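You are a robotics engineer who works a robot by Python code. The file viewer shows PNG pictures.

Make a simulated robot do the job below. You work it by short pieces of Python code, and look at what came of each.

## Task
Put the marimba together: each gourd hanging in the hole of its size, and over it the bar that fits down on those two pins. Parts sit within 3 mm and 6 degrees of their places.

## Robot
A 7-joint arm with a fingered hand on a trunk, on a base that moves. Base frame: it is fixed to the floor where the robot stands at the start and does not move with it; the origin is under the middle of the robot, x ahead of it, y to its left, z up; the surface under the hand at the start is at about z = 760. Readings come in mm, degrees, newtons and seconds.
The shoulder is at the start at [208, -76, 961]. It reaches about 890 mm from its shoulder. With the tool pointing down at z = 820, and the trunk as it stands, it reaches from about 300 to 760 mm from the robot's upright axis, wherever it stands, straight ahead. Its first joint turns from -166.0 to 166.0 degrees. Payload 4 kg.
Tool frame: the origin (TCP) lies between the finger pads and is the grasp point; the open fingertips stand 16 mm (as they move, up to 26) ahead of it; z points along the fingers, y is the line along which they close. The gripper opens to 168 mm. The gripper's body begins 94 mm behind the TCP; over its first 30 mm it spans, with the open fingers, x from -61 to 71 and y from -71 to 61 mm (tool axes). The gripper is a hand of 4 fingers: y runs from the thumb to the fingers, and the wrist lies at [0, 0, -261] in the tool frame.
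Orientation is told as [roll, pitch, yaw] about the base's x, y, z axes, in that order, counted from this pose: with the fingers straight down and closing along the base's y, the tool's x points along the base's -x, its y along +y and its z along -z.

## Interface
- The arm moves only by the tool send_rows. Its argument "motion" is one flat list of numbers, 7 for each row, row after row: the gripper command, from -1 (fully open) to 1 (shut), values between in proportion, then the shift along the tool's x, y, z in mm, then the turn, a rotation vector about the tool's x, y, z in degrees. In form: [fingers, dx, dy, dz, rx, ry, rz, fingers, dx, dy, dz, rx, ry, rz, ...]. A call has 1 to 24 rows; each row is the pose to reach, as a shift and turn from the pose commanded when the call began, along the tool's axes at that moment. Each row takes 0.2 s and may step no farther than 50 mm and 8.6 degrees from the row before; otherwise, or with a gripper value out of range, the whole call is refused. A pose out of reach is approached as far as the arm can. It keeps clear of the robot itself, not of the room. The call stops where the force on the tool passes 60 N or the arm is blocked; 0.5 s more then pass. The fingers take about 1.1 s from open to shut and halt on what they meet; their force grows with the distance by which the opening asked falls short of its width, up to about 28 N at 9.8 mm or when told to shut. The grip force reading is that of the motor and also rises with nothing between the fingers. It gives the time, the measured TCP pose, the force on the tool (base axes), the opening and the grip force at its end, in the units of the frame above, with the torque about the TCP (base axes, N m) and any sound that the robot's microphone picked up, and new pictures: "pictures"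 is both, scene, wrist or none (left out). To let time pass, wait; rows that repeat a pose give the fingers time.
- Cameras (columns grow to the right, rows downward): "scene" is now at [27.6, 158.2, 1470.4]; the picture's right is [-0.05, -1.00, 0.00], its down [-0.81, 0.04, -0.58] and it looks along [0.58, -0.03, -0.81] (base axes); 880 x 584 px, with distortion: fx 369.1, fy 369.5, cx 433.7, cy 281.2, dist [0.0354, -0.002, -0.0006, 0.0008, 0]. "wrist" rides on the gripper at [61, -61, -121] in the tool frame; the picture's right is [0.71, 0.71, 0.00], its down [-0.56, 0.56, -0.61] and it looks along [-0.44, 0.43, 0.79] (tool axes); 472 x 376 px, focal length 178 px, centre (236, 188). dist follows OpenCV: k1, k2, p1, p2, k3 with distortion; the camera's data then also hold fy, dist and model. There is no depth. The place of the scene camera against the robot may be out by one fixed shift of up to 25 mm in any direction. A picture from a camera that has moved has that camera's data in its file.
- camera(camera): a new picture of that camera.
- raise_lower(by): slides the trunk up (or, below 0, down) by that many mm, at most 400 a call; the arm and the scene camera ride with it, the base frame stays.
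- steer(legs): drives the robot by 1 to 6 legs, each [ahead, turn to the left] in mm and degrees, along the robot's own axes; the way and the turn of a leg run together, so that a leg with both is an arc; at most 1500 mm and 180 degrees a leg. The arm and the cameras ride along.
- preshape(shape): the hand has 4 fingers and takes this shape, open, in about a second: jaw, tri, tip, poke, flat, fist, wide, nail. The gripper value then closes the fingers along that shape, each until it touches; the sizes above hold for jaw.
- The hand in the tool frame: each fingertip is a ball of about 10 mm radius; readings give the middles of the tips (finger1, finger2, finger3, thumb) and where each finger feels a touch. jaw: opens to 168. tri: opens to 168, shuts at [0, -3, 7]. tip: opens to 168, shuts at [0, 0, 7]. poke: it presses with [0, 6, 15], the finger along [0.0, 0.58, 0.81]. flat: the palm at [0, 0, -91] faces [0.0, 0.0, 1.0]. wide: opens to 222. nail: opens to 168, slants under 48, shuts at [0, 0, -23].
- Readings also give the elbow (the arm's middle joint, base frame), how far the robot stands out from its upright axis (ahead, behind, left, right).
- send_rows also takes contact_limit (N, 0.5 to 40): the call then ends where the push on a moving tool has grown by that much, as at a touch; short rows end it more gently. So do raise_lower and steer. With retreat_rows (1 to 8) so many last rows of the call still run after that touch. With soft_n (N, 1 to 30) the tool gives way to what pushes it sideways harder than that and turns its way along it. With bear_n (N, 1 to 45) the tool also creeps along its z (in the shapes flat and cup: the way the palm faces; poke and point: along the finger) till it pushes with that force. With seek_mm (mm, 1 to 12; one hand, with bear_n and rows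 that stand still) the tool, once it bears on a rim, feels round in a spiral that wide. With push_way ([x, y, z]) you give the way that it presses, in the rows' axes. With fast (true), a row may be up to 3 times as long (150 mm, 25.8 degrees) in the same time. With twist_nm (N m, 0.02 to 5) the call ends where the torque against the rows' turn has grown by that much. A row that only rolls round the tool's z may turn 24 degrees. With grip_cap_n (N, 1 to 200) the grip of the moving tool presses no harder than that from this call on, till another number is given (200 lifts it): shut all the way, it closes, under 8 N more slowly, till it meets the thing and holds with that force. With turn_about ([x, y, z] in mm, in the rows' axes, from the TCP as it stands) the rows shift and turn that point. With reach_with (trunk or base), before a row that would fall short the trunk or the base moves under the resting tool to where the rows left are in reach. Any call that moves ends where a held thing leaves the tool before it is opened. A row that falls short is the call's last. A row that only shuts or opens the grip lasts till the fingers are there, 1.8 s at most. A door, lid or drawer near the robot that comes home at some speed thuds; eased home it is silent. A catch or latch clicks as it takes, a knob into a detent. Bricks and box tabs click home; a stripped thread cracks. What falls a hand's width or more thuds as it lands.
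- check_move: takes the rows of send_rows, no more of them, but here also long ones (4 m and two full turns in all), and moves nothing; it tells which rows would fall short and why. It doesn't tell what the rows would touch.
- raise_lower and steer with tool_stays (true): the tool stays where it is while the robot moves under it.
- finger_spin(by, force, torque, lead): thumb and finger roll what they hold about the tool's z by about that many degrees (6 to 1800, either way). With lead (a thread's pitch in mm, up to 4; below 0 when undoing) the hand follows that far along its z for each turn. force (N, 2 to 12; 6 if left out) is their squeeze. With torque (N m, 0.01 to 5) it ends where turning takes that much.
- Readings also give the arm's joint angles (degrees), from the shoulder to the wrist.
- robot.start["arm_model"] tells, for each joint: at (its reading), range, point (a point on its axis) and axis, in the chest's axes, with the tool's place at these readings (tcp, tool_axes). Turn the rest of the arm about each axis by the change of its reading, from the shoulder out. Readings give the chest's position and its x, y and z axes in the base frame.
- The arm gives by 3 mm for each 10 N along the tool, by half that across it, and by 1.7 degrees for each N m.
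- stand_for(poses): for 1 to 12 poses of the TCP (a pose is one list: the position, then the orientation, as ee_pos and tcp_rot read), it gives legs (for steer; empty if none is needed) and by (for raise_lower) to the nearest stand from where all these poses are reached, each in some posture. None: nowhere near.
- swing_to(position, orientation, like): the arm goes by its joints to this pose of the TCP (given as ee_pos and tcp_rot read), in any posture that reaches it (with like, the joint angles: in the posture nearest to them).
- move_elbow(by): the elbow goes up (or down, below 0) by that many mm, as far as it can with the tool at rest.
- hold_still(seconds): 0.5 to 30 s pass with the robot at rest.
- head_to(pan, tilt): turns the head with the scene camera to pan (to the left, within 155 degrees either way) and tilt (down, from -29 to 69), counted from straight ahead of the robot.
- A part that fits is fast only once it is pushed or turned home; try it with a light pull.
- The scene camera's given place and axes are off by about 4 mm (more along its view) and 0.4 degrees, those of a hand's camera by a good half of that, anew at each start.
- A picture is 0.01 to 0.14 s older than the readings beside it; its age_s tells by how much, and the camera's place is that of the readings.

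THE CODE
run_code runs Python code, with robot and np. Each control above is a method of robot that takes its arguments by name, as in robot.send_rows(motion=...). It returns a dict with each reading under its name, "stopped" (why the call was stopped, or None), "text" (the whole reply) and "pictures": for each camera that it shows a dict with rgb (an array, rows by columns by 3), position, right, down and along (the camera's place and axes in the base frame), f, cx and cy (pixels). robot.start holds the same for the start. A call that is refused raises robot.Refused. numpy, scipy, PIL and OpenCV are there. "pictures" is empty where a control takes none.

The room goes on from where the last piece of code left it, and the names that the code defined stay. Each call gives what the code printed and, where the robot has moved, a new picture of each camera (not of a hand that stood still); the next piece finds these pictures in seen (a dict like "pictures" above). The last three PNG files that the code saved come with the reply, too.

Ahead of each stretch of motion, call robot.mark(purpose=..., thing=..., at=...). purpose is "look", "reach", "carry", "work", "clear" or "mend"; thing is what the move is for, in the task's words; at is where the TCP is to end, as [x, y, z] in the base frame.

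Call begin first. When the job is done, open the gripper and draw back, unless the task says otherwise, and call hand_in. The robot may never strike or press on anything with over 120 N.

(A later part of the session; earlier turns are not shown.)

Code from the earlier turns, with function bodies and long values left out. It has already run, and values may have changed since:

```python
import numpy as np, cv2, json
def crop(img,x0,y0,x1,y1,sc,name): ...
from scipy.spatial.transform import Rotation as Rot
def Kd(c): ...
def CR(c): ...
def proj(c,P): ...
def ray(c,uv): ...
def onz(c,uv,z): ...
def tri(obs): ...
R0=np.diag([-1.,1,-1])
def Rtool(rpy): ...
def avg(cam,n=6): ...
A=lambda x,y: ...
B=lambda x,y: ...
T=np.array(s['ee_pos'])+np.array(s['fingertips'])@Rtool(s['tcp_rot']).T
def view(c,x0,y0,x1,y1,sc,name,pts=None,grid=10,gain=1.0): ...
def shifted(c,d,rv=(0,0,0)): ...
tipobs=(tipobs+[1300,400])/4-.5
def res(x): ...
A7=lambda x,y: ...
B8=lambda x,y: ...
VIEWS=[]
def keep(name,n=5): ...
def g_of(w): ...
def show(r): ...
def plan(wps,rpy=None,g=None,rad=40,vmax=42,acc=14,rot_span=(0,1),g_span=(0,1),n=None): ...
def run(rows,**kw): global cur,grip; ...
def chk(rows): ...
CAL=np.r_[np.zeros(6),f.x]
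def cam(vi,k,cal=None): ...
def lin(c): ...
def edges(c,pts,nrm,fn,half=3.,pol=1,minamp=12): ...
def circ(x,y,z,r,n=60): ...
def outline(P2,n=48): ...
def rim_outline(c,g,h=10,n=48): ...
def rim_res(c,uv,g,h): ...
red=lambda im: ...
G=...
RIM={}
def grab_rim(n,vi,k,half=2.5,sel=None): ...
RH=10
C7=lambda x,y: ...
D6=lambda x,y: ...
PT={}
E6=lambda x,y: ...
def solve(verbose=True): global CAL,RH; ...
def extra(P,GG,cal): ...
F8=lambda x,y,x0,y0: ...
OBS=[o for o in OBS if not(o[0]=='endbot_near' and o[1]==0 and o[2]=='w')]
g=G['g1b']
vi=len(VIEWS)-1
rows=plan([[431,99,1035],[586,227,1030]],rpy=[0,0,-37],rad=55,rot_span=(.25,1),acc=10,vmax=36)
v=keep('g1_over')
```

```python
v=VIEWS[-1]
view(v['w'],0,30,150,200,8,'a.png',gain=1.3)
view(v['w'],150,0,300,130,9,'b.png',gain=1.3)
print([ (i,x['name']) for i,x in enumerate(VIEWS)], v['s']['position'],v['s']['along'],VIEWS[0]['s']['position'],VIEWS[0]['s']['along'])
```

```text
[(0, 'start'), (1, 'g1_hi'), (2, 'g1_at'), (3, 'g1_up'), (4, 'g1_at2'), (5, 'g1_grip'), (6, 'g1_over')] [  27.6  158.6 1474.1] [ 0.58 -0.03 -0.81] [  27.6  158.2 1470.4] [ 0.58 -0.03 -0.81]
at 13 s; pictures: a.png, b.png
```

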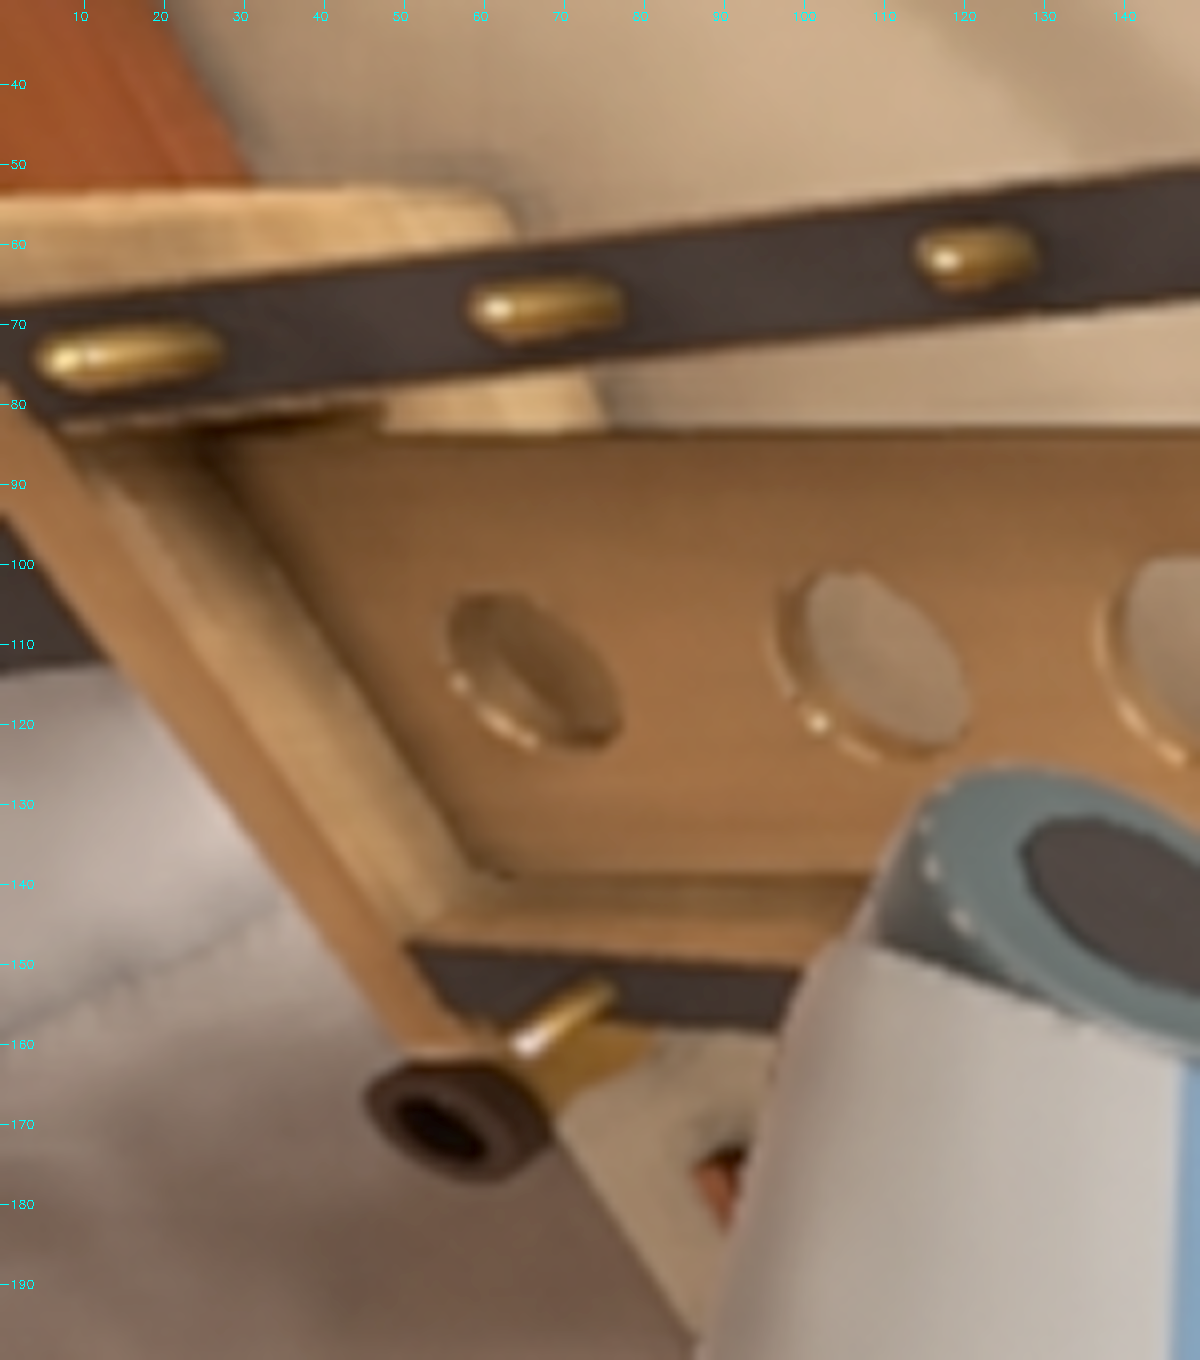

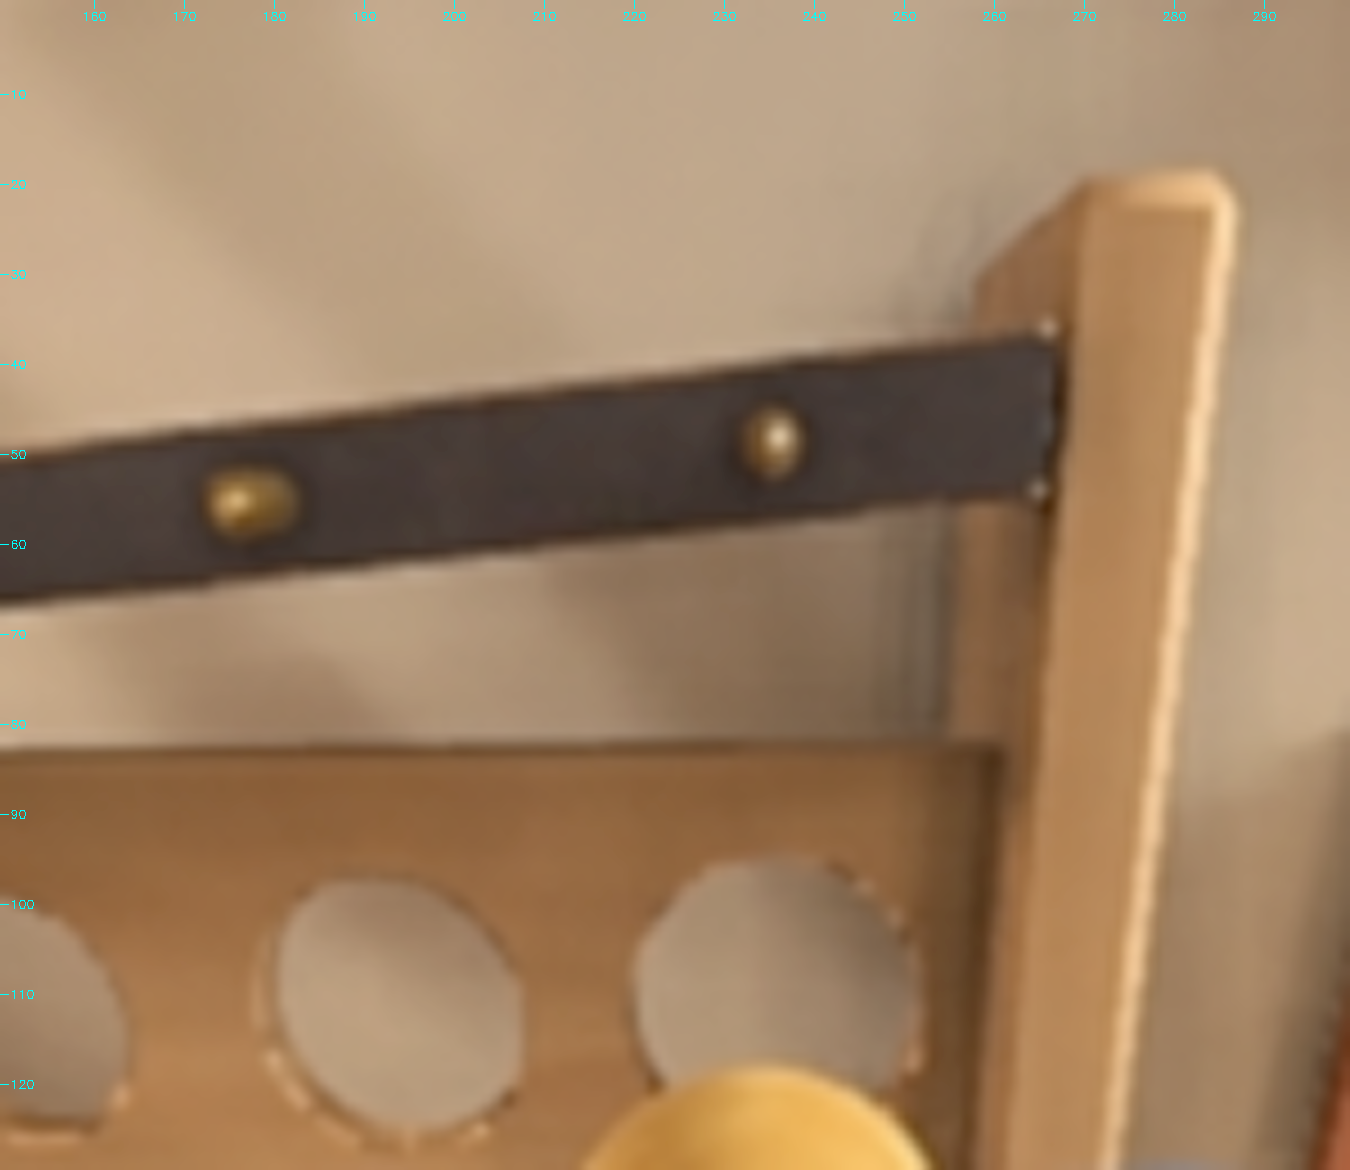

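```python
from scipy.sparse import lil_matrix
PAR={'cw':CAL[:6].copy(),'cs':CAL[6:].copy(),'rh':np.array([RH]),
 'fr':np.array([599.,100.,8.3,66.]), # x,y of hole 3, yaw, pitch
 'fz':np.array([850.,8.,881.,902.,3.]), # shelf top, shelf thickness, felt top, pin top (ball centre), pin radius
 'hr':np.array([24.5,22,19.7,17.3,15.]),'sp':np.array([155.,144,133,122,111])}
for n in G: PAR[n]=G[n].copy()
PINN={f'{a}{i+1}top':(a,i) for a in 'nf' for i in range(5)}
for n in PT:
    if n not in PINN: PAR['p_'+n]=PT[n].copy()
def camP(vi,k,P=None):
    P=PAR if P is None else P
    v=VIEWS[vi]; dn=P.get(f'v{vi}{k}',np.zeros(6))
    if k=='w':
        R=Rtool(v['rpy']); d=R@P['cw'][:3]; rv=R@P['cw'][3:6]
        d=d+dn[:3]+np.cross(np.radians(dn[3:]),v['w']['position']-v['p']-[0,0,200])
        return shifted(v['w'],d,rv+dn[3:])
    return shifted(v['s'],P['cs'][:3]+dn[:3],P['cs'][3:]+dn[3:])
def cam(vi,k,cal=None):
    if not isinstance(vi,int): vi=[id(x) for x in VIEWS].index(id(vi))
    return camP(vi%len(VIEWS),k)
def F2(u,v,P=None):
    P=PAR if P is None else P
    x,y,a,p=P['fr']; a=np.radians(a); return np.array([x+u*np.cos(a)-v*np.sin(a),y+u*np.sin(a)+v*np.cos(a)])
def hole(i,P=None):
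    P=PAR if P is None else P
    return F2(0,(2-i)*P['fr'][3],P)
def pin(a,i,P=None):
    P=PAR if P is None else P
    return F2((-.5 if a=='n' else .5)*P['sp'][i],(2-i)*P['fr'][3],P)
def hole_res(c,uv,i,P):
    h=hole(i,P); z=P['fz'][0]
    d=np.maximum(np.linalg.norm(onz(c,uv,z)[:,:2]-h,axis=1),np.linalg.norm(onz(c,uv,z-P['fz'][1])[:,:2]-h,axis=1))
    return (d-P['hr'][i])*c['f']/np.linalg.norm(c['position']-[*h,z])
def pin_res(c,uv,a,i,P):
    q=pin(a,i,P); zb,zt,r=P['fz'][2:5]
    cyl=rim_res(c,uv,np.array([*q,zt,r]),zt-zb)
    d=np.array([*q,zt])-c['position']; v=ray(c,uv)
    sph=(np.linalg.norm(np.cross(v,d),axis=1)-r)*c['f']/np.linalg.norm(d)
    return np.minimum(cyl,sph)
def pin_outline(c,a,i,n=20):
    q=pin(a,i); zb,zt,r=PAR['fz'][2:5]
    return outline(proj(c,np.concatenate([circ(*q,zb,r,24)]+[circ(*q,zt+r*np.sin(t),r*np.cos(t)+1e-3,24) for t in np.linspace(0,1.5,6)])),n)
def hole_outline(c,i,n=36):
    h=hole(i); z=PAR['fz'][0]; t=PAR['fz'][1]; r=PAR['hr'][i]
    a=proj(c,circ(*h,z,r,90)); b=proj(c,circ(*h,z-t,r,90))
    ka=np.linalg.norm(onz(c,a,z-t)[:,:2]-h,axis=1)<=r+.01; kb=np.linalg.norm(onz(c,b,z)[:,:2]-h,axis=1)<=r+.01
    return outline(np.r_[a[ka],b[kb]],n)
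HOLE={}; PIN={}
blue=lambda im:im[...,2]; yel=lambda im:im[...,0]*.5+im[...,1]*.5-im[...,2]*.6
def grab_hole(i,vi,k,half=2.,sel=None):
    c=cam(vi,k); p,nr=hole_outline(c,i)
    if sel is not None: m=sel(p); p,nr=p[m],nr[m]
    HOLE[(i,vi,k)]=edges(c,p,nr,blue,half,pol=-1,minamp=7)
def grab_pin(a,i,vi,k,half=1.5,sel=None,fn=None):
    c=cam(vi,k); p,nr=pin_outline(c,a,i)
    if sel is not None: m=sel(p); p,nr=p[m],nr[m]
    PIN[(a,i,vi,k)]=edges(c,p,nr,fn or yel,half,pol=-1,minamp=5)
def grab_rim(n,vi,k,half=2.5,sel=None):
    c=cam(vi,k); p,nr=rim_outline(c,PAR[n],PAR['rh'][0])
    if sel is not None: m=sel(p); p,nr=p[m],nr[m]
    e=edges(c,p,nr,red,half); RIM[(n,vi,k)]=e; return e
EXTRA=[]
SW=np.array([.5,.5,.5,.12,.12,.12]); SS=np.array([.5,.5,.5,.05,.05,.05])
def blocks():
    Bk=[]  # (label, keys, fn)
    def ck(vi,k):
        key=f'v{vi}{k}'
        if key not in PAR: PAR[key]=np.zeros(6)
        return ['c'+k,key]
    cnt={}
    for o in OBS: cnt[o[0]]=cnt.get(o[0],0)+1
    for n,vi,k,uv,sg in OBS:
        if n in PINN:
            a,i=PINN[n]; Bk.append(((n,vi,k),ck(vi,k)+['fr','sp','fz'],lambda P,C,a=a,i=i,vi=vi,k=k,uv=uv:(proj(C(vi,k),[*pin(a,i,P),P['fz'][3]])[0]-uv),sg))
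        elif cnt[n]>1:
            if 'p_'+n not in PAR: PAR['p_'+n]=tri([(cam(o[1],o[2]),o[3]) for o in OBS if o[0]==n])[0]
            Bk.append(((n,vi,k),ck(vi,k)+['p_'+n],lambda P,C,n=n,vi=vi,k=k,uv=uv:(proj(C(vi,k),P['p_'+n])[0]-uv),sg))
    for (n,vi,k),e in RIM.items():
        if len(e): Bk.append((('rim',n,vi,k),ck(vi,k)+[n,'rh'],lambda P,C,n=n,vi=vi,k=k,e=e:rim_res(C(vi,k),e,P[n],P['rh'][0]),1.))
    for (i,vi,k),e in HOLE.items():
        if len(e): Bk.append((('hole',i,vi,k),ck(vi,k)+['fr','fz','hr'],lambda P,C,i=i,vi=vi,k=k,e=e:hole_res(C(vi,k),e,i,P),.9))
    for (a,i,vi,k),e in PIN.items():
        if len(e): Bk.append((('pin',a,i,vi,k),ck(vi,k)+['fr','fz','sp'],lambda P,C,a=a,i=i,vi=vi,k=k,e=e:pin_res(C(vi,k),e,a,i,P),.8))
    Bk.append((('tips',),ck(0,'s'),lambda P,C:(proj(C(0,'s'),T)-tipobs).ravel(),2.))
    Bk.append((None,['cw'],lambda P,C:P['cw']/[4,4,4,.3,.3,.3],1)); Bk.append((None,['cs'],lambda P,C:P['cs']/[15,15,15,.4,.4,.4],1))
    Bk.append((None,['sp','hr','fz'],lambda P,C:np.r_[np.diff(P['sp'],2)/.3,np.diff(P['hr'],2)/.15,(P['fz']-[850,8,881,902,3])/[10,3,10,10,1]],1))
    for key in PAR:
        if key[0]=='v': Bk.append((None,[key],lambda P,C,key=key:P[key]/(SW if key[-1]=='w' else SS),1))
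    bars=[k for k in PAR if k.startswith('p_bar')]
    Bk.append((None,bars,lambda P,C:(lambda z:(z-z.mean())/.5)(np.array([P[k][2] for k in bars])),1))
    return Bk+EXTRA
def solve(verbose=True,iters=6,only=None):
    Bk=blocks()
    if only is not None: Bk=[b for b in Bk if any(k in only for k in b[1])]
    keys=sorted({k for b in Bk for k in b[1] if only is None or k in only}); off={};n=0
    for k in keys: off[k]=n; n+=len(PAR[k])
    def mk(P):
        cams={}
        def C(vi,k):
            if (vi,k) not in cams: cams[(vi,k)]=camP(vi,k,P)
            return cams[(vi,k)]
        return C
    for it in range(iters):
        C0=mk(PAR); r0=[np.atleast_1d(b[2](PAR,C0))/b[3] for b in Bk]; ro=np.r_[0,np.cumsum([len(r) for r in r0])]
        J=np.zeros((ro[-1],n))
        for k in keys:
            bi=[j for j,b in enumerate(Bk) if k in b[1]]
            for d in range(len(PAR[k])):
                P=dict(PAR); P[k]=PAR[k].copy(); P[k][d]+=1e-3; C=mk(P) if k[0] in 'cv' else C0
                for j in bi: J[ro[j]:ro[j+1],off[k]+d]=(np.atleast_1d(Bk[j][2](P,C))/Bk[j][3]-r0[j])/1e-3
        r=np.concatenate(r0); w=np.concatenate([np.ones(len(x)) if b[0] is None else 1/np.sqrt(1+x*x/.6) for x,b in zip(r0,Bk)])
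        H=J.T@(J*w[:,None])+1e-6*np.eye(n); dx=-np.linalg.solve(H,J.T@(w*r))
        for k in keys: PAR[k]=PAR[k]+dx[off[k]:off[k]+len(PAR[k])]
        if np.abs(dx).max()<.03: break
    sd=np.sqrt(np.diag(np.linalg.inv(H)))
    if verbose:
        for k in keys:
            if k[0]!='v' or verbose==2: print(k,PAR[k],'+-',np.round(sd[off[k]:off[k]+len(PAR[k])],1))
        C0=mk(PAR); print({b[0]:round(float(np.sqrt(np.mean(b[2](PAR,C0)**2))),1) for b in Bk if b[0] and np.sqrt(np.mean(b[2](PAR,C0)**2))>.6})
EXTRA+=[(None,['g1','g1b','g2','g3','g5'],lambda P,C:np.array([(P['g1'][2]-P['g1b'][2])/.2,(P['g1'][3]-P['g1b'][3])/.3,(P['g5'][2]-(2*P['g3'][2]-P['g2'][2]))/3,(P['g1'][3]-27.4)/.4]),1)]
H8=lambda x,y:F8(x,y,0,30); H9=lambda x,y:((x+.5)/9-.5+150,(y+.5)/9-.5)
OBS+=[('n1top',6,'w',H9(774,445),1.5),('n2top',6,'w',H9(235,504),1.5),('n3top',6,'w',H8(950,261),1.5),('n4top',6,'w',H8(504,311),1.5),('n5top',6,'w',H8(75,359),1.5),('f5top',6,'w',H8(530,1043),1.),
('n5top',1,'s',D6(1070,349),.7),('f5top',1,'s',D6(976,138),.7),('barL2_near',6,'w',((1106+.5)/6-.5+130,(428+.5)/6-.5+40),.4)]
import time; t0=time.time(); solve(False); print(time.time()-t0)
def grab_all(half):
    for i in range(4):
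        grab_hole(i,6,'w',half,sel=(lambda p:p[:,1]<116) if i==0 else None); grab_hole(i,6,'s',half)
    for i in (1,2): grab_hole(i,1,'w',half,sel=lambda p:p[:,0]>207)
    for i in (1,2,3): grab_hole(i,0,'w',half)
    for i in range(5): grab_pin('n',i,6,'w',min(half,2))
grab_all(3); solve(False); grab_all(1.5); grab_rim('g5',6,'w',3.5); solve(2)
def overlay(vi,k,box,sc,name,gain=1):
    c=cam(vi,k); pts=[hole_outline(c,i)[0] for i in range(5)]+[pin_outline(c,a,i,12)[0] for a in 'nf' for i in range(5)]
    return view(c,*box,sc,name,pts=np.concatenate(pts),gain=gain)
overlay(6,'w',(0,30,270,180),6,'a.png'); overlay(6,'s',(360,185,510,275),10,'b.png')
```

```text
2.2019145488739014
cs [-5.53 14.19  7.44 -0.09 -0.01 -0.04] +- [2.3 2.3 2.3 0.2 0.2 0.2]
cw [-0.12  2.62  4.39 -0.25  0.1   0.1 ] +- [1.3 1.2 2.  0.1 0.1 0.2]
fr [597.44 100.3    8.17  65.91] +- [1.5 1.3 0.2 0.2]
fz [857.18   9.93 882.33 902.93   2.35] +- [2.2 0.7 2.4 2.1 0.1]
g1 [401.51 120.96 861.49  27.43] +- [1.3 1.1 2.3 0.2]
g1b [427.95 100.04 861.49  27.45] +- [1.5 1.2 2.3 0.3]
g2 [406.16  35.71 844.85  22.42] +- [1.3 1.2 2.3 0.2]
g3 [430.16 -59.13 836.96  20.08] +- [1.4 1.4 2.3 0.3]
g4 [771.99 328.54 851.59  24.42] +- [4.4 2.5 4.2 0.4]
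g5 [ 753.42 -127.93  828.71   17.09] +- [2.5 2.5 3.  0.4]
hr [24.78 22.11 19.45 16.81 14.18] +- [0.3 0.2 0.2 0.3 0.4]
p_barFront_l [409.29 482.4  775.05] +- [2.  2.4 3. ]
p_barFront_r [404.02 370.42 775.05] +- [1.9 2.  3. ]
p_barL2_far [719.02 401.45 775.03] +- [3.2 2.7 3. ]
p_barL2_near [576.19 386.19 775.01] +- [2.  1.9 3. ]
p_barL_near [535.9  509.27 775.04] +- [2.4 2.7 3. ]
p_barR_near [ 499.41 -161.94  775.04] +- [2.2 1.9 3. ]
p_endbot_near [467.66 270.41 764.55] +- [2.9 2.4 5. ]
p_endtop_far [677.3  302.45 868.6 ] +- [6.4 2.9 6.7]
p_endtop_near [467.91 270.26 880.2 ] +- [2.5 2.  3.9]
p_tablecorner [802.39 630.95 749.94] +- [9.2 7.1 9.1]
rh [12.64] +- [0.5]
sp [155.87 144.42 133.   121.56 110.16] +- [0.9 0.7 0.7 0.7 0.9]
v0s [ 0.02  0.04 -0.07  0.    0.01  0.  ] +- [0.5 0.4 0.5 0.  0.  0. ]
v0w [ 0.02  0.12  0.23  0.08 -0.06  0.02] +- [0.5 0.5 0.5 0.1 0.1 0.1]
v1s [-0.02  0.    0.   -0.    0.    0.  ] +- [0.5 0.5 0.5 0.  0.  0. ]
v1w [-0.02 -0.22 -0.24 -0.05  0.05 -0.03] +- [0.4 0.4 0.4 0.1 0.1 0.1]
v2w [-0.02  0.11 -0.21  0.02  0.01  0.01] +- [0.4 0.4 0.4 0.1 0.1 0.1]
v3s [-0.01 -0.08 -0.   -0.01  0.   -0.01] +- [0.5 0.5 0.5 0.  0.  0. ]
v3w [ 0.04 -0.02 -0.    0.02 -0.02 -0.03] +- [0.4 0.4 0.4 0.1 0.1 0.1]
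v4w [ 0.19  0.06  0.21 -0.   -0.04  0.01] +- [0.4 0.4 0.4 0.1 0.1 0.1]
v6s [ 0.01  0.06  0.08  0.01 -0.01  0.  ] +- [0.5 0.5 0.5 0.  0.  0. ]
v6w [-0.22 -0.05 -0.06  0.    0.08  0.01] +- [0.5 0.5 0.5 0.1 0.1 0.1]
{('n1top', 1, 'w'): 0.7, ('f1top', 0, 'w'): 0.6, ('f5top', 6, 'w'): 0.8, ('rim', 'g5', 6, 'w'): 0.6, ('tips',): 0.9}
at 13 s; pictures: a.png, b.png
```

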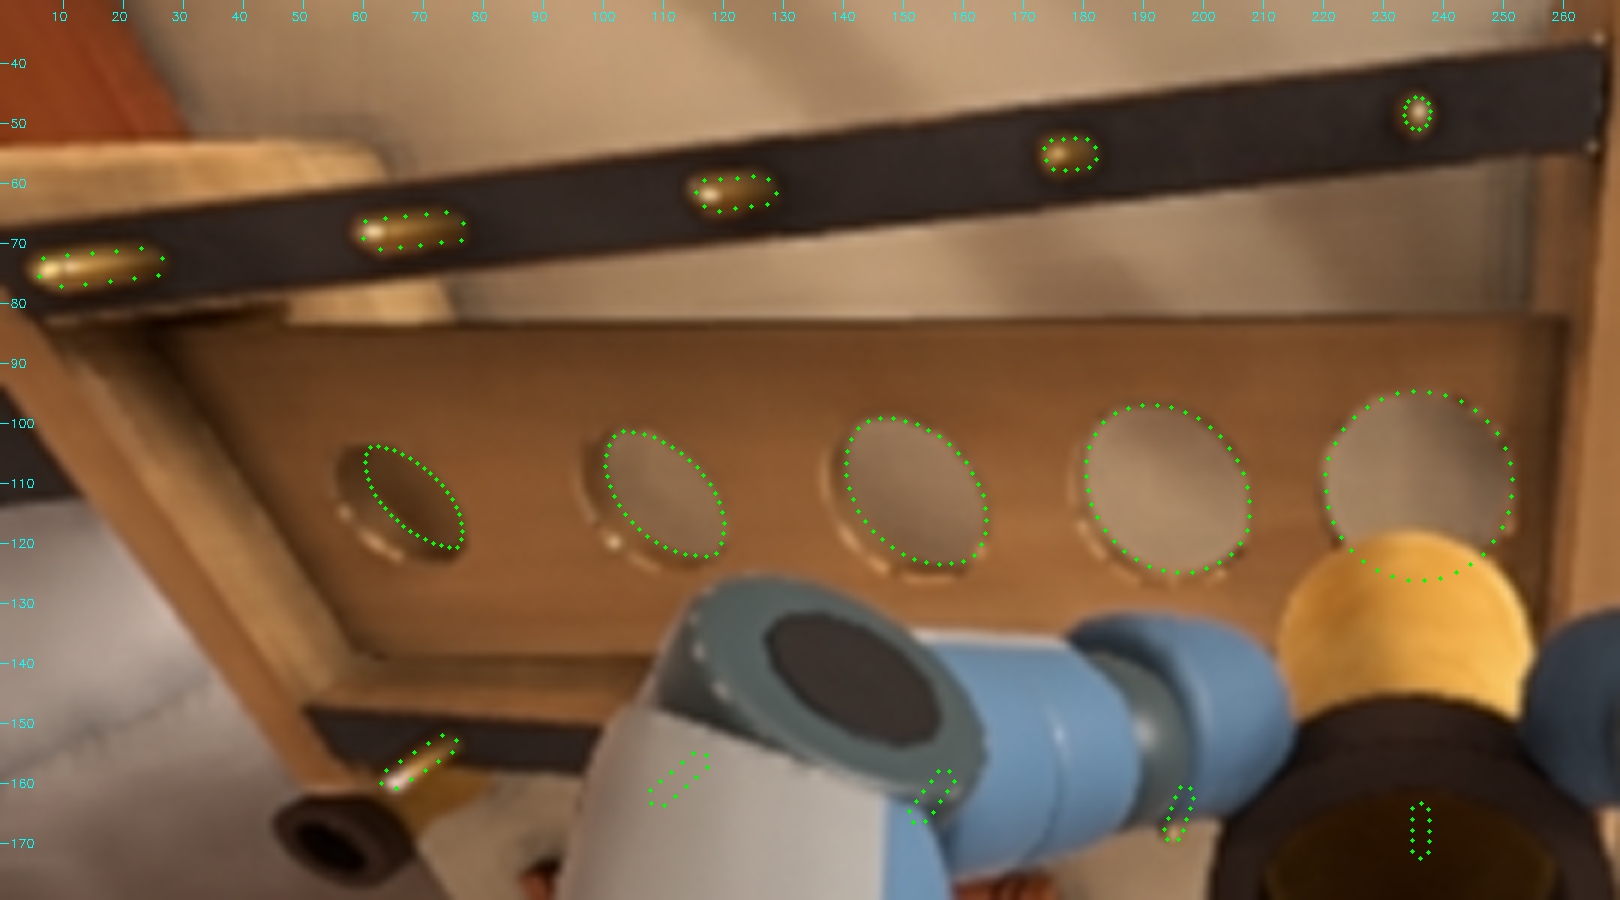

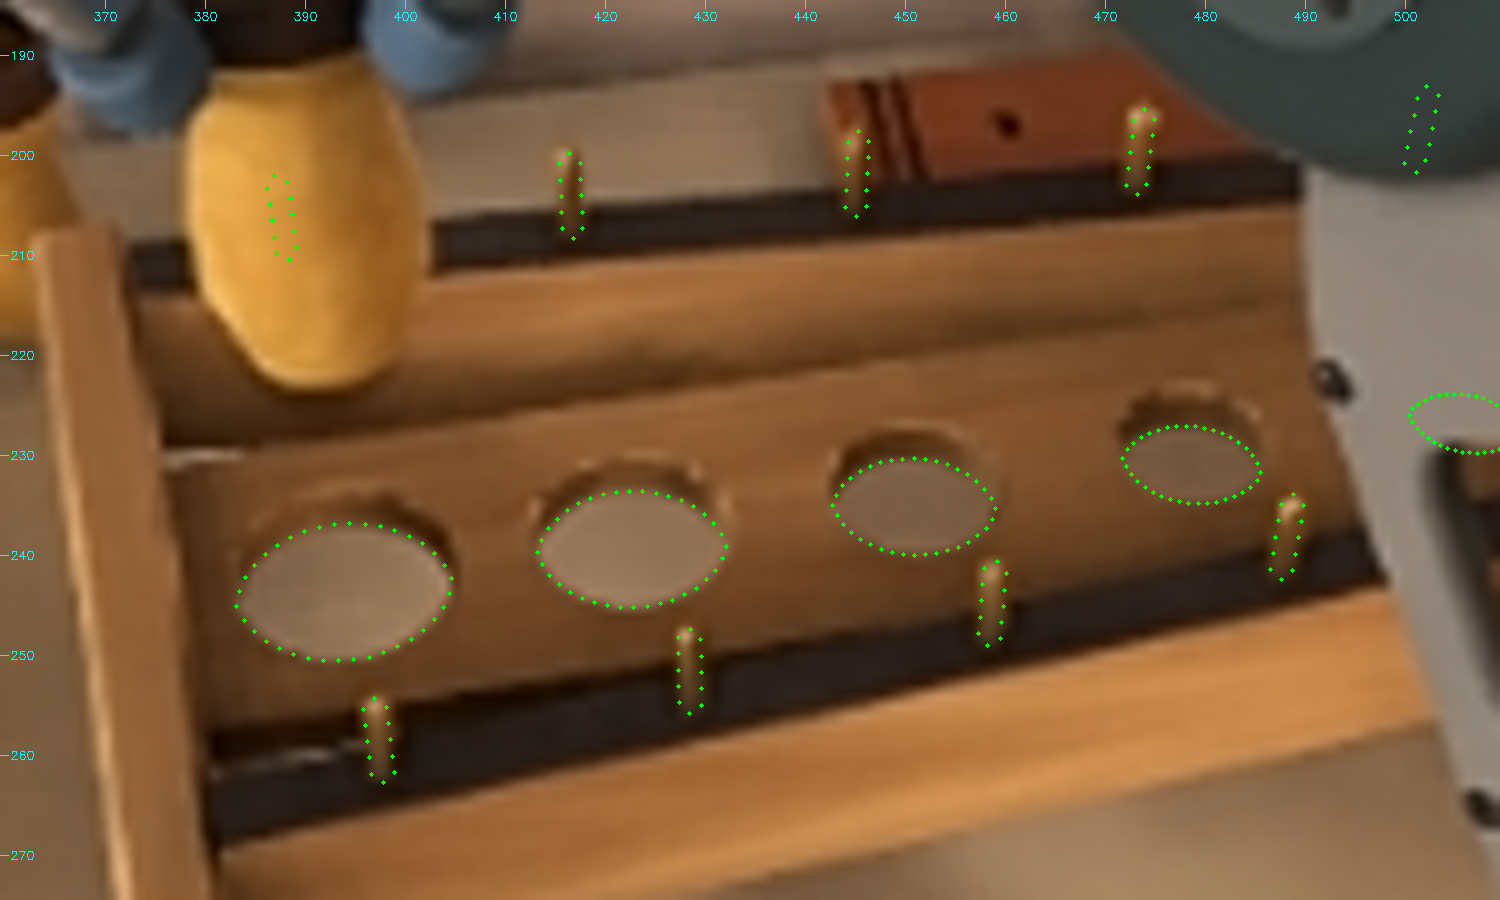

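```python
def toB(vi,p): v=VIEWS[vi]; return v['p']+Rtool(v['rpy'])@np.array(p,float)
def toT(vi,p): v=VIEWS[vi]; return Rtool(v['rpy']).T@(np.array(p,float)-v['p'])
def toBn(vi,p,P):
    v=VIEWS[vi]; dn=P.get(f'v{vi}w',np.zeros(6)); q=toB(vi,p); return q+dn[:3]+np.cross(np.radians(dn[3:]),q-v['p']-[0,0,200])
PAR['g1c']=np.r_[toB(6,[0.2,1.3,0.5]),27.4]
selheld=lambda p:((p[:,1]<152)&(np.abs(p[:,0]-234)<14))|((p[:,1]>168)&(p[:,1]<186))|((p[:,1]>198)&(np.abs(p[:,0]-234)<14))
grab_rim('g1c',6,'w',3,sel=selheld)
grab_rim('g1c',6,'s',2.5,sel=lambda p:((p[:,1]>188)&(np.abs(p[:,0]-387)<6))|((p[:,1]<172)&(np.abs(p[:,0]-386)<6)))
EXTRA+=[(None,['g1c','g1','v6w'],lambda P,C:np.r_[(P['g1c'][:2]-toBn(6,[0.3,1.3,0.5],P)[:2])/.5,(P['g1c'][3]-P['g1'][3])/.2,(P['g1c'][2]-VIEWS[6]['p'][2]-(P['g1'][2]-VIEWS[5]['p'][2]))/.7],1)]
solve(False); grab_rim('g1c',6,'w',1.5,sel=selheld); solve()
print('bottom in tool',toT(5,[*PAR['g1b'][:2],759]),'rim',toT(6,PAR['g1c'][:3]))
c=cam(6,'w')
def toF(p):
    x,y,a,_=PAR['fr']; a=np.radians(a); d=np.atleast_2d(p)[:,:2]-[x,y]; return np.c_[d@[np.cos(a),np.sin(a)],d@[-np.sin(a),np.cos(a)]]
print('end inner top',toF(onz(c,[H9(1082,250),H9(1006,1150),H8(110,490),H8(440,1000)],882)))
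print('end outer top',toF(onz(c,[H9(1236,220),H9(1122,1150),H8(0,520),H8(400,1045)],882)))
print('felt',toF(onz(c,[H9(774,362),H9(774,517)],882)))
print('h1',hole(0))
view(c,190,110,280,215,10,'a.png',pts=rim_outline(c,PAR['g1c'],PAR['rh'][0])[0])
```

```text
cs [-6.4  13.88  8.26 -0.07 -0.   -0.04] +- [2.1 2.3 2.1 0.1 0.2 0.2]
cw [ 0.41  1.79  4.06 -0.29  0.11  0.09] +- [0.7 0.7 1.9 0.1 0.1 0.2]
fr [596.67 100.09   8.15  65.92] +- [1.1 0.8 0.2 0.2]
fz [857.56   9.93 882.66 903.31   2.34] +- [2.1 0.7 2.3 2.  0.1]
g1 [400.78 120.75 861.53  27.42] +- [0.8 0.7 1.9 0.2]
g1b [427.2   99.88 861.54  27.54] +- [0.8 0.6 1.9 0.2]
g1c [ 585.88  230.14 1031.61   27.28] +- [0.7 0.7 1.9 0.2]
g2 [405.42  35.44 844.89  22.48] +- [1.  0.8 2.2 0.2]
g3 [429.4  -59.4  837.03  20.16] +- [1.1 1.  2.2 0.3]
g4 [771.33 328.45 851.8   24.55] +- [4.1 2.  4.1 0.4]
g5 [ 752.75 -128.23  828.81   17.22] +- [2.3 2.1 2.9 0.4]
hr [24.79 22.12 19.45 16.81 14.17] +- [0.3 0.2 0.2 0.3 0.4]
p_barFront_l [408.47 482.38 775.52] +- [1.7 1.9 2.8]
p_barFront_r [403.18 370.35 775.52] +- [1.5 1.6 2.8]
p_barL2_far [718.24 401.39 775.5 ] +- [2.8 2.2 2.8]
p_barL2_near [575.44 386.07 775.47] +- [1.6 1.4 2.8]
p_barL_near [535.12 509.35 775.52] +- [2.1 2.2 2.8]
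p_barR_near [ 498.52 -162.    775.51] +- [1.9 1.6 2.8]
p_endbot_near [466.87 270.32 764.93] +- [2.6 2.1 4.8]
p_endtop_far [676.73 302.37 868.87] +- [6.2 2.6 6.6]
p_endtop_near [467.24 270.18 880.43] +- [2.2 1.7 3.7]
p_tablecorner [801.39 630.81 750.69] +- [8.9 6.7 8.9]
rh [12.29] +- [0.5]
sp [156.   144.53 133.07 121.6  110.16] +- [0.9 0.7 0.7 0.7 0.9]
{('n1top', 1, 'w'): 0.7, ('f1top', 0, 'w'): 0.6, ('f5top', 6, 'w'): 0.8, ('rim', 'g5', 6, 'w'): 0.7, ('tips',): 1.0}
bottom in tool [  2.83  -2.01 102.71] rim [0.6  1.1  0.39]
end inner top [[ -96.33  169.7 ]
 [  14.79  169.45]
 [ -35.44 -162.44]
 [  57.65 -166.47]]
end outer top [[ -98.98  188.23]
 [  14.9   188.69]
 [ -31.09 -184.21]
 [  67.99 -181.38]]
felt [[-85.9  131.65]
 [-69.99 131.55]]
h1 [577.97 230.59]
at 13 s; pictures: a.png
```

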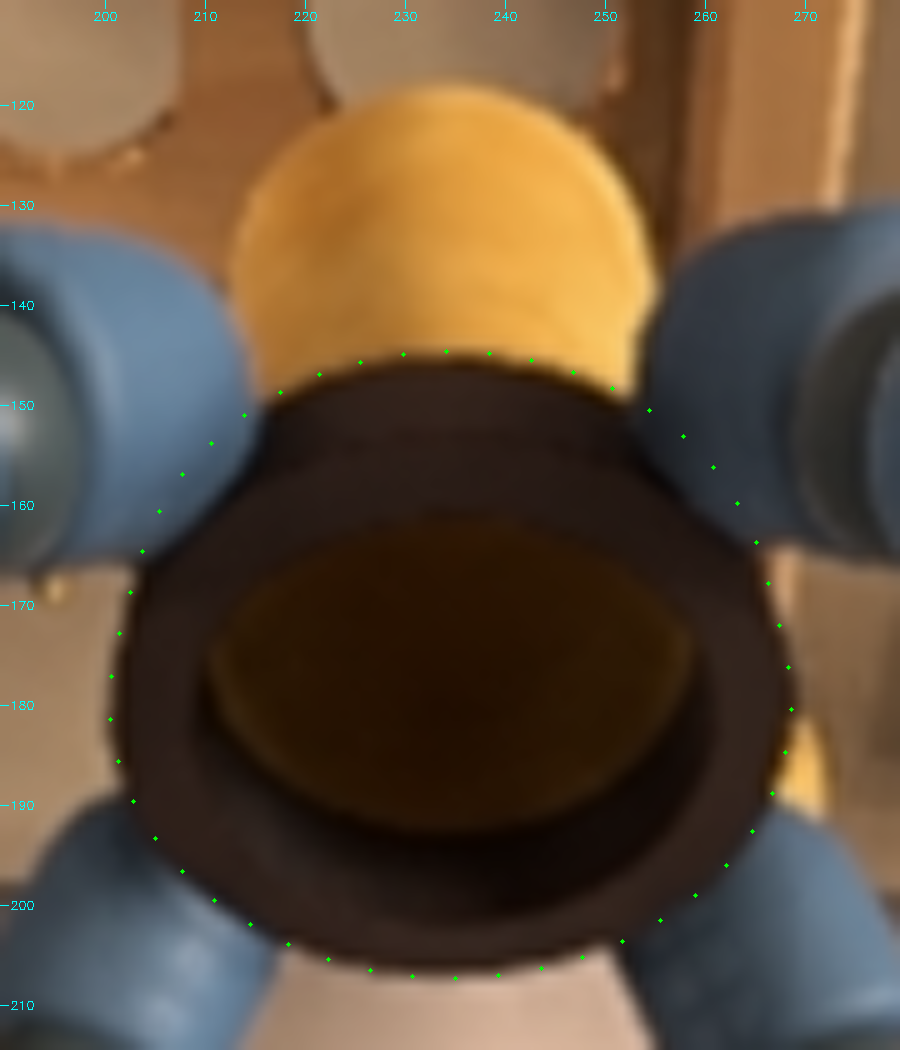

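```python
def rpy_of(R): return Rot.from_matrix(R@R0.T).as_euler('xyz',degrees=True)
def upright(axis_t,yaw):
    R=Rtool([0,0,yaw]); a=R@(np.array(axis_t)/np.linalg.norm(axis_t)); k=np.cross(a,[0,0,-1.])
    return Rot.from_rotvec(k).as_matrix()@R
rimT=np.array([.5,1.2,.4]); botT=np.array([2.8,-2.0,102.7])
Rg=upright(botT-rimT,-36.85); rpyg=rpy_of(Rg); print(rpyg)
tgt=np.r_[hole(0),0]-Rg@rimT; print(tgt)
rows=plan([[tgt[0],tgt[1],1005],[tgt[0],tgt[1],968]],rpy=rpyg,rad=20,rot_span=(0,.6),acc=7,vmax=18); print(len(rows))
run(rows); v=keep('g1_near'); vi=len(VIEWS)-1
overlay(vi,'w',(100,20,330,215),6,'a.png'); overlay(vi,'s',(350,175,460,275),10,'b.png')
```

```text
[  1.79  -1.29 -36.87]
[577.64 229.33   0.37]
6
{'stopped': None, 'time_s': 14.7, 'ee_pos': [579.8, 228.7, 967.3], 'tcp_rot': [2.1, -1.4, -37.1], 'wrist_force': [0.1, 0.1, -0.4], 'ft_torque': [-0.03, 0.01, 0.02], 'width': 50.2, 'gripper_force': 6.9}
   fingertips: [[34.7, 0.0, 5.6], [-0.1, 35.4, 5.7], [-34.0, 0.0, 6.7], [0.4, -32.7, 6.2]]
   touch: [[28.1, 1.3, 6.8], [-0.7, 28.2, 5.7], [-26.9, -0.6, 6.4], [1.1, -26.2, 6.1]]
   joint angles: [14.4, -52.4, 27.0, 76.2, 3.1, 74.4, -17.9]
   elbow: [343.5, 55.9, 1257.6]
   joints allow a turn about the tool's z of: [190.0, -150.0]
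   trunk travel left (down, up): [-525.0, 65.0]
   robot x, y, heading: [0.9, 0.1, 0.3]
at 15 s; pictures: scene, wrist, a.png, b.png
```

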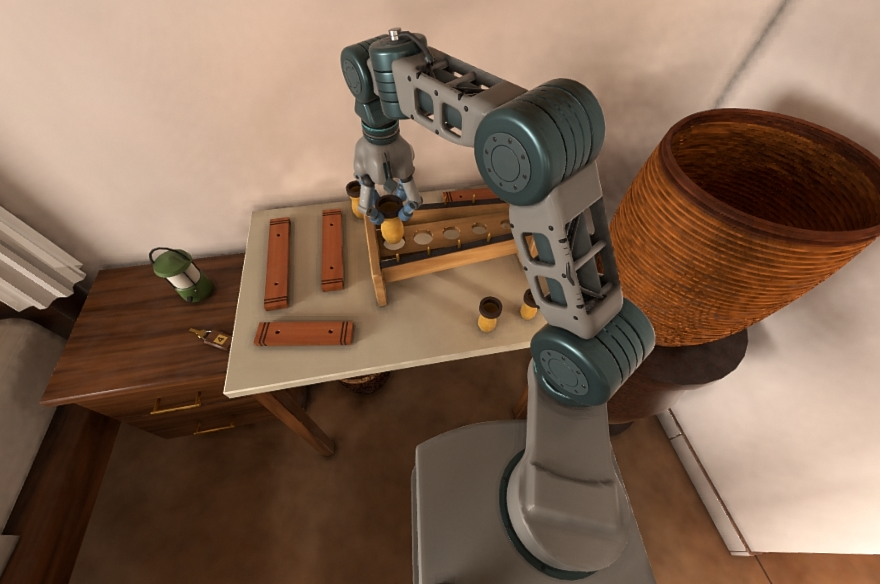

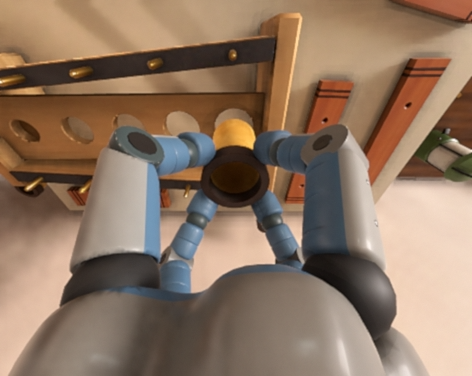

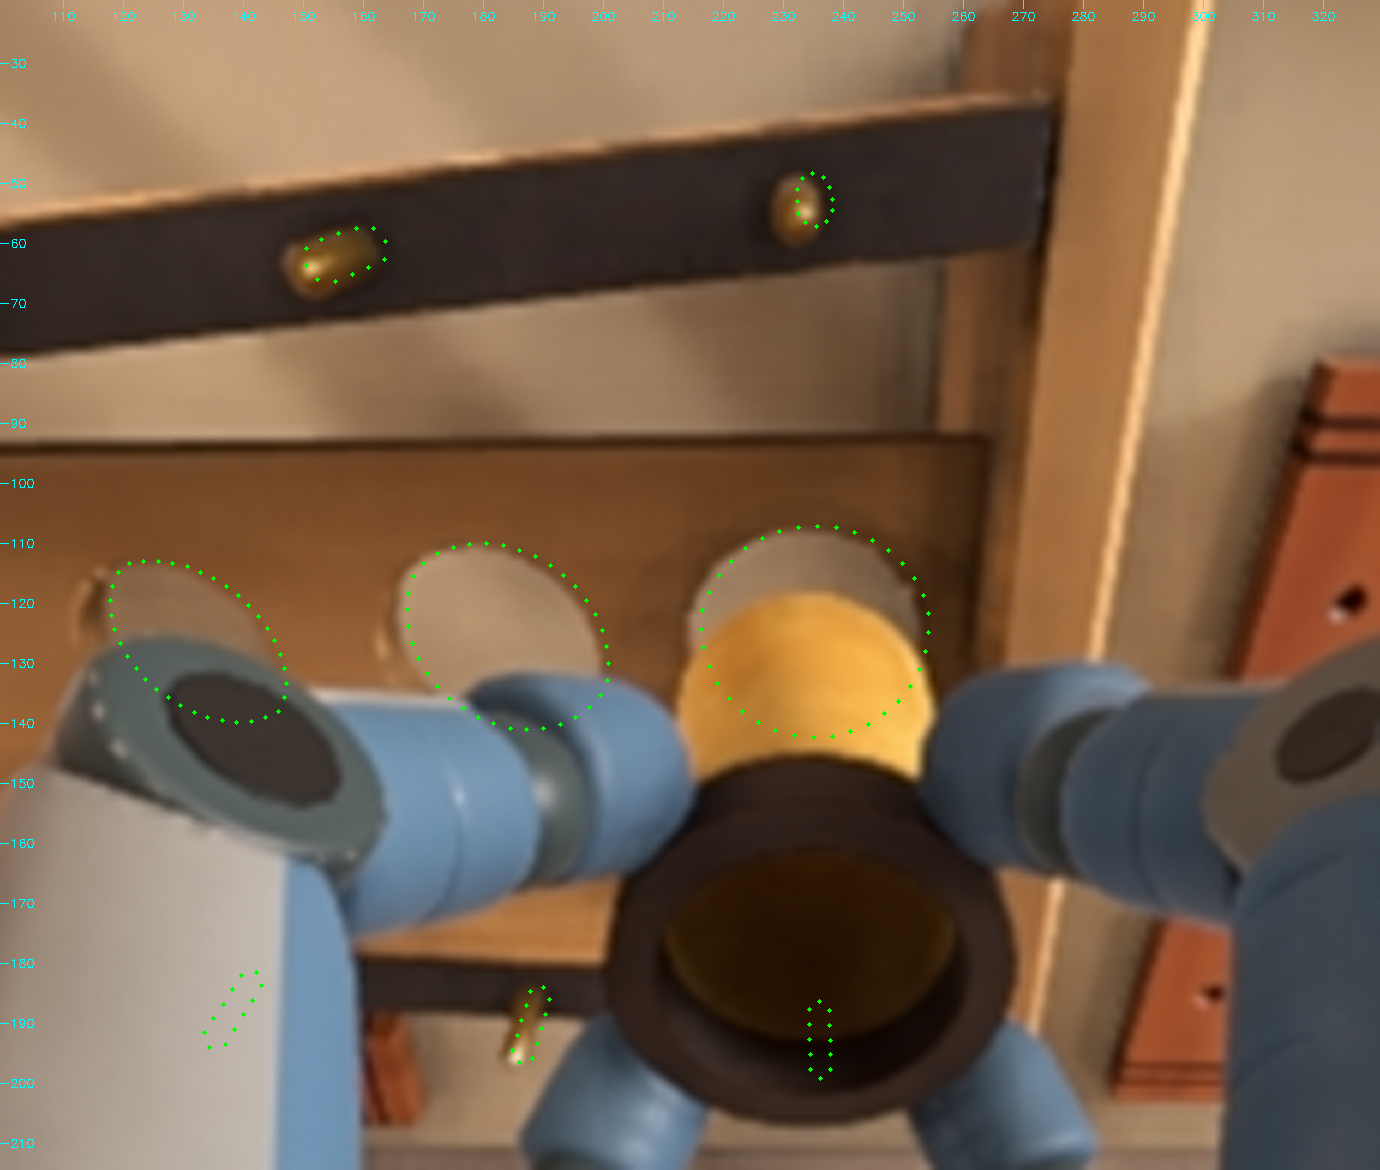

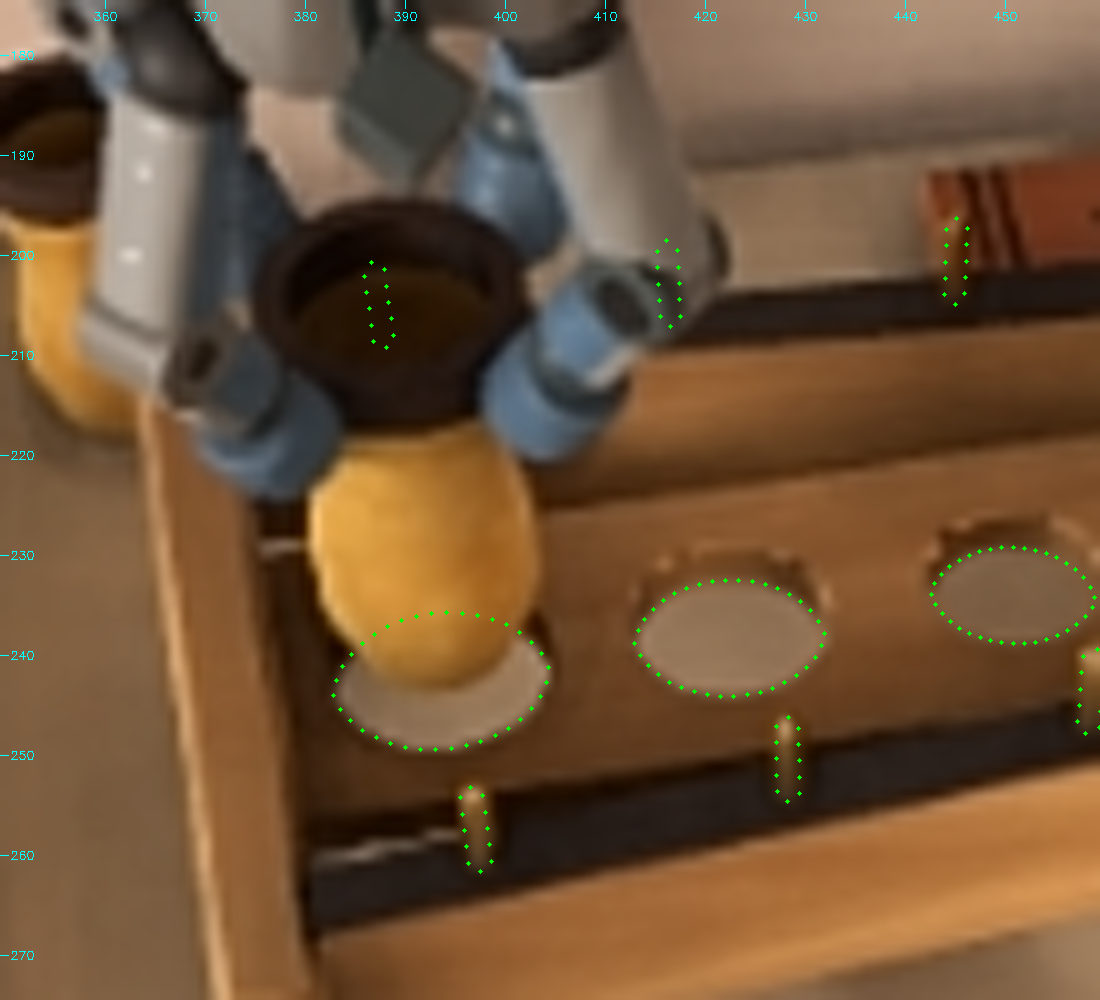

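```python
SW=np.array([1.,1.,.7,.15,.15,.2])
vi=7
def grab7(half):
    for i in range(4): grab_pin('n',i,7,'w',half)
    grab_pin('f',1,7,'w',half,sel=lambda p:p[:,1]<190)
    grab_hole(0,7,'w',half,sel=lambda p:p[:,1]<123); grab_hole(1,7,'w',half,sel=lambda p:p[:,1]<130); grab_hole(2,7,'w',half,sel=lambda p:p[:,1]<122); grab_hole(3,7,'w',half)
PAR['v7w']=np.array([0,2.,0,0,0,0])
for h in (2.5,1.5): grab7(h); solve(False,only=['v7w'])
OBS+=[('f2top',7,'w',((517+.5)/6-.5+100,(1054+.5)/6-.5+20),.6),('barL2_near',7,'w',((1349+.5)/6-.5+100,(604+.5)/6-.5+20),.6),('barL2_far',7,'w',((1211+.5)/6-.5+100,(995+.5)/6-.5+20),.6)]
solve(2)
print('rim true',toBn(7,rimT,PAR),'bot',toBn(7,botT,PAR),'hole',hole(0))
overlay(7,'w',(0,20,290,215),5,'a.png')
```

```text
cs [-6.29 14.64  7.57 -0.1  -0.04 -0.16] +- [2.2 2.3 2.2 0.1 0.2 0.2]
cw [ 0.52  2.01  3.84 -0.23  0.09  0.19] +- [0.7 0.7 1.9 0.1 0.1 0.2]
fr [596.81  99.42   8.09  65.8 ] +- [1.1 0.9 0.2 0.2]
fz [857.6    9.91 883.08 903.43   2.47] +- [2.2 0.7 2.2 2.1 0.1]
g1 [400.92 120.42 861.69  27.41] +- [0.9 0.7 1.9 0.2]
g1b [427.33  99.62 861.7   27.54] +- [0.9 0.8 2.  0.2]
g1c [ 585.89  229.53 1031.7    27.27] +- [0.8 0.8 1.9 0.2]
g2 [405.41  35.15 845.1   22.5 ] +- [1.1 0.9 2.2 0.2]
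g3 [429.19 -59.73 837.29  20.16] +- [1.3 1.1 2.3 0.3]
g4 [771.41 327.12 852.28  24.53] +- [4.2 2.1 4.2 0.4]
g5 [ 752.5  -129.1   829.21   17.22] +- [2.5 2.2 2.9 0.4]
hr [24.75 22.09 19.43 16.79 14.15] +- [0.2 0.2 0.2 0.3 0.4]
p_barFront_l [409.44 481.75 775.49] +- [1.7 2.  2.8]
p_barFront_r [403.84 369.82 775.49] +- [1.6 1.7 2.8]
p_barL2_far [719.7  400.1  775.45] +- [2.5 2.  2.9]
p_barL2_near [576.2  385.25 775.44] +- [1.6 1.5 2.9]
p_barL_near [536.01 508.35 775.46] +- [2.2 2.2 2.9]
p_barR_near [ 498.31 -162.75  775.47] +- [2.  1.7 2.9]
p_endbot_near [467.21 269.62 765.26] +- [2.7 2.2 4.9]
p_endtop_far [676.8  301.27 869.32] +- [6.3 2.6 6.6]
p_endtop_near [467.55 269.56 880.64] +- [2.3 1.8 3.8]
p_tablecorner [802.24 629.13 750.97] +- [9.  6.7 9. ]
rh [12.28] +- [0.5]
sp [156.61 145.02 133.48 121.93 110.42] +- [0.8 0.7 0.6 0.6 0.8]
v0s [ 0.01  0.02 -0.07 -0.    0.01 -0.  ] +- [0.5 0.4 0.5 0.  0.  0. ]
v0w [-0.06  0.32  0.25  0.11 -0.04 -0.  ] +- [0.8 0.8 0.6 0.1 0.1 0.1]
v1s [-0.    0.01  0.02 -0.   -0.    0.  ] +- [0.5 0.5 0.5 0.  0.  0. ]
v1w [ 0.08 -0.55 -0.43 -0.02  0.02 -0.07] +- [0.7 0.7 0.5 0.1 0.1 0.1]
v2w [ 0.13  0.02 -0.33  0.02 -0.   -0.02] +- [0.7 0.7 0.5 0.1 0.1 0.1]
v3s [-0.01 -0.05 -0.01 -0.    0.   -0.  ] +- [0.5 0.5 0.5 0.  0.  0. ]
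v3w [ 0.2  -0.08 -0.07  0.02 -0.03 -0.09] +- [0.7 0.7 0.5 0.1 0.1 0.1]
v4w [ 0.4  -0.24  0.19 -0.04 -0.03  0.02] +- [0.7 0.7 0.5 0.1 0.1 0.2]
v6s [-0.    0.03  0.07  0.01 -0.01 -0.  ] +- [0.5 0.5 0.5 0.  0.  0. ]
v6w [-0.43 -0.72 -0.15  0.02 -0.    0.03] +- [0.8 0.7 0.5 0.1 0.1 0.1]
v7w [-0.22  1.4   0.42  0.    0.1   0.04] +- [0.7 0.7 0.5 0.1 0.1 0.1]
{('n1top', 1, 'w'): 0.8, ('f1top', 0, 'w'): 0.6, ('rim', 'g5', 6, 'w'): 0.7, ('pin', 'n', 0, 6, 'w'): 0.7, ('tips',): 1.0}
rim true [579.58 231.37 967.35] bot [579.9  231.69 864.98] hole [578.31 229.71]
at 15 s; pictures: a.png
```

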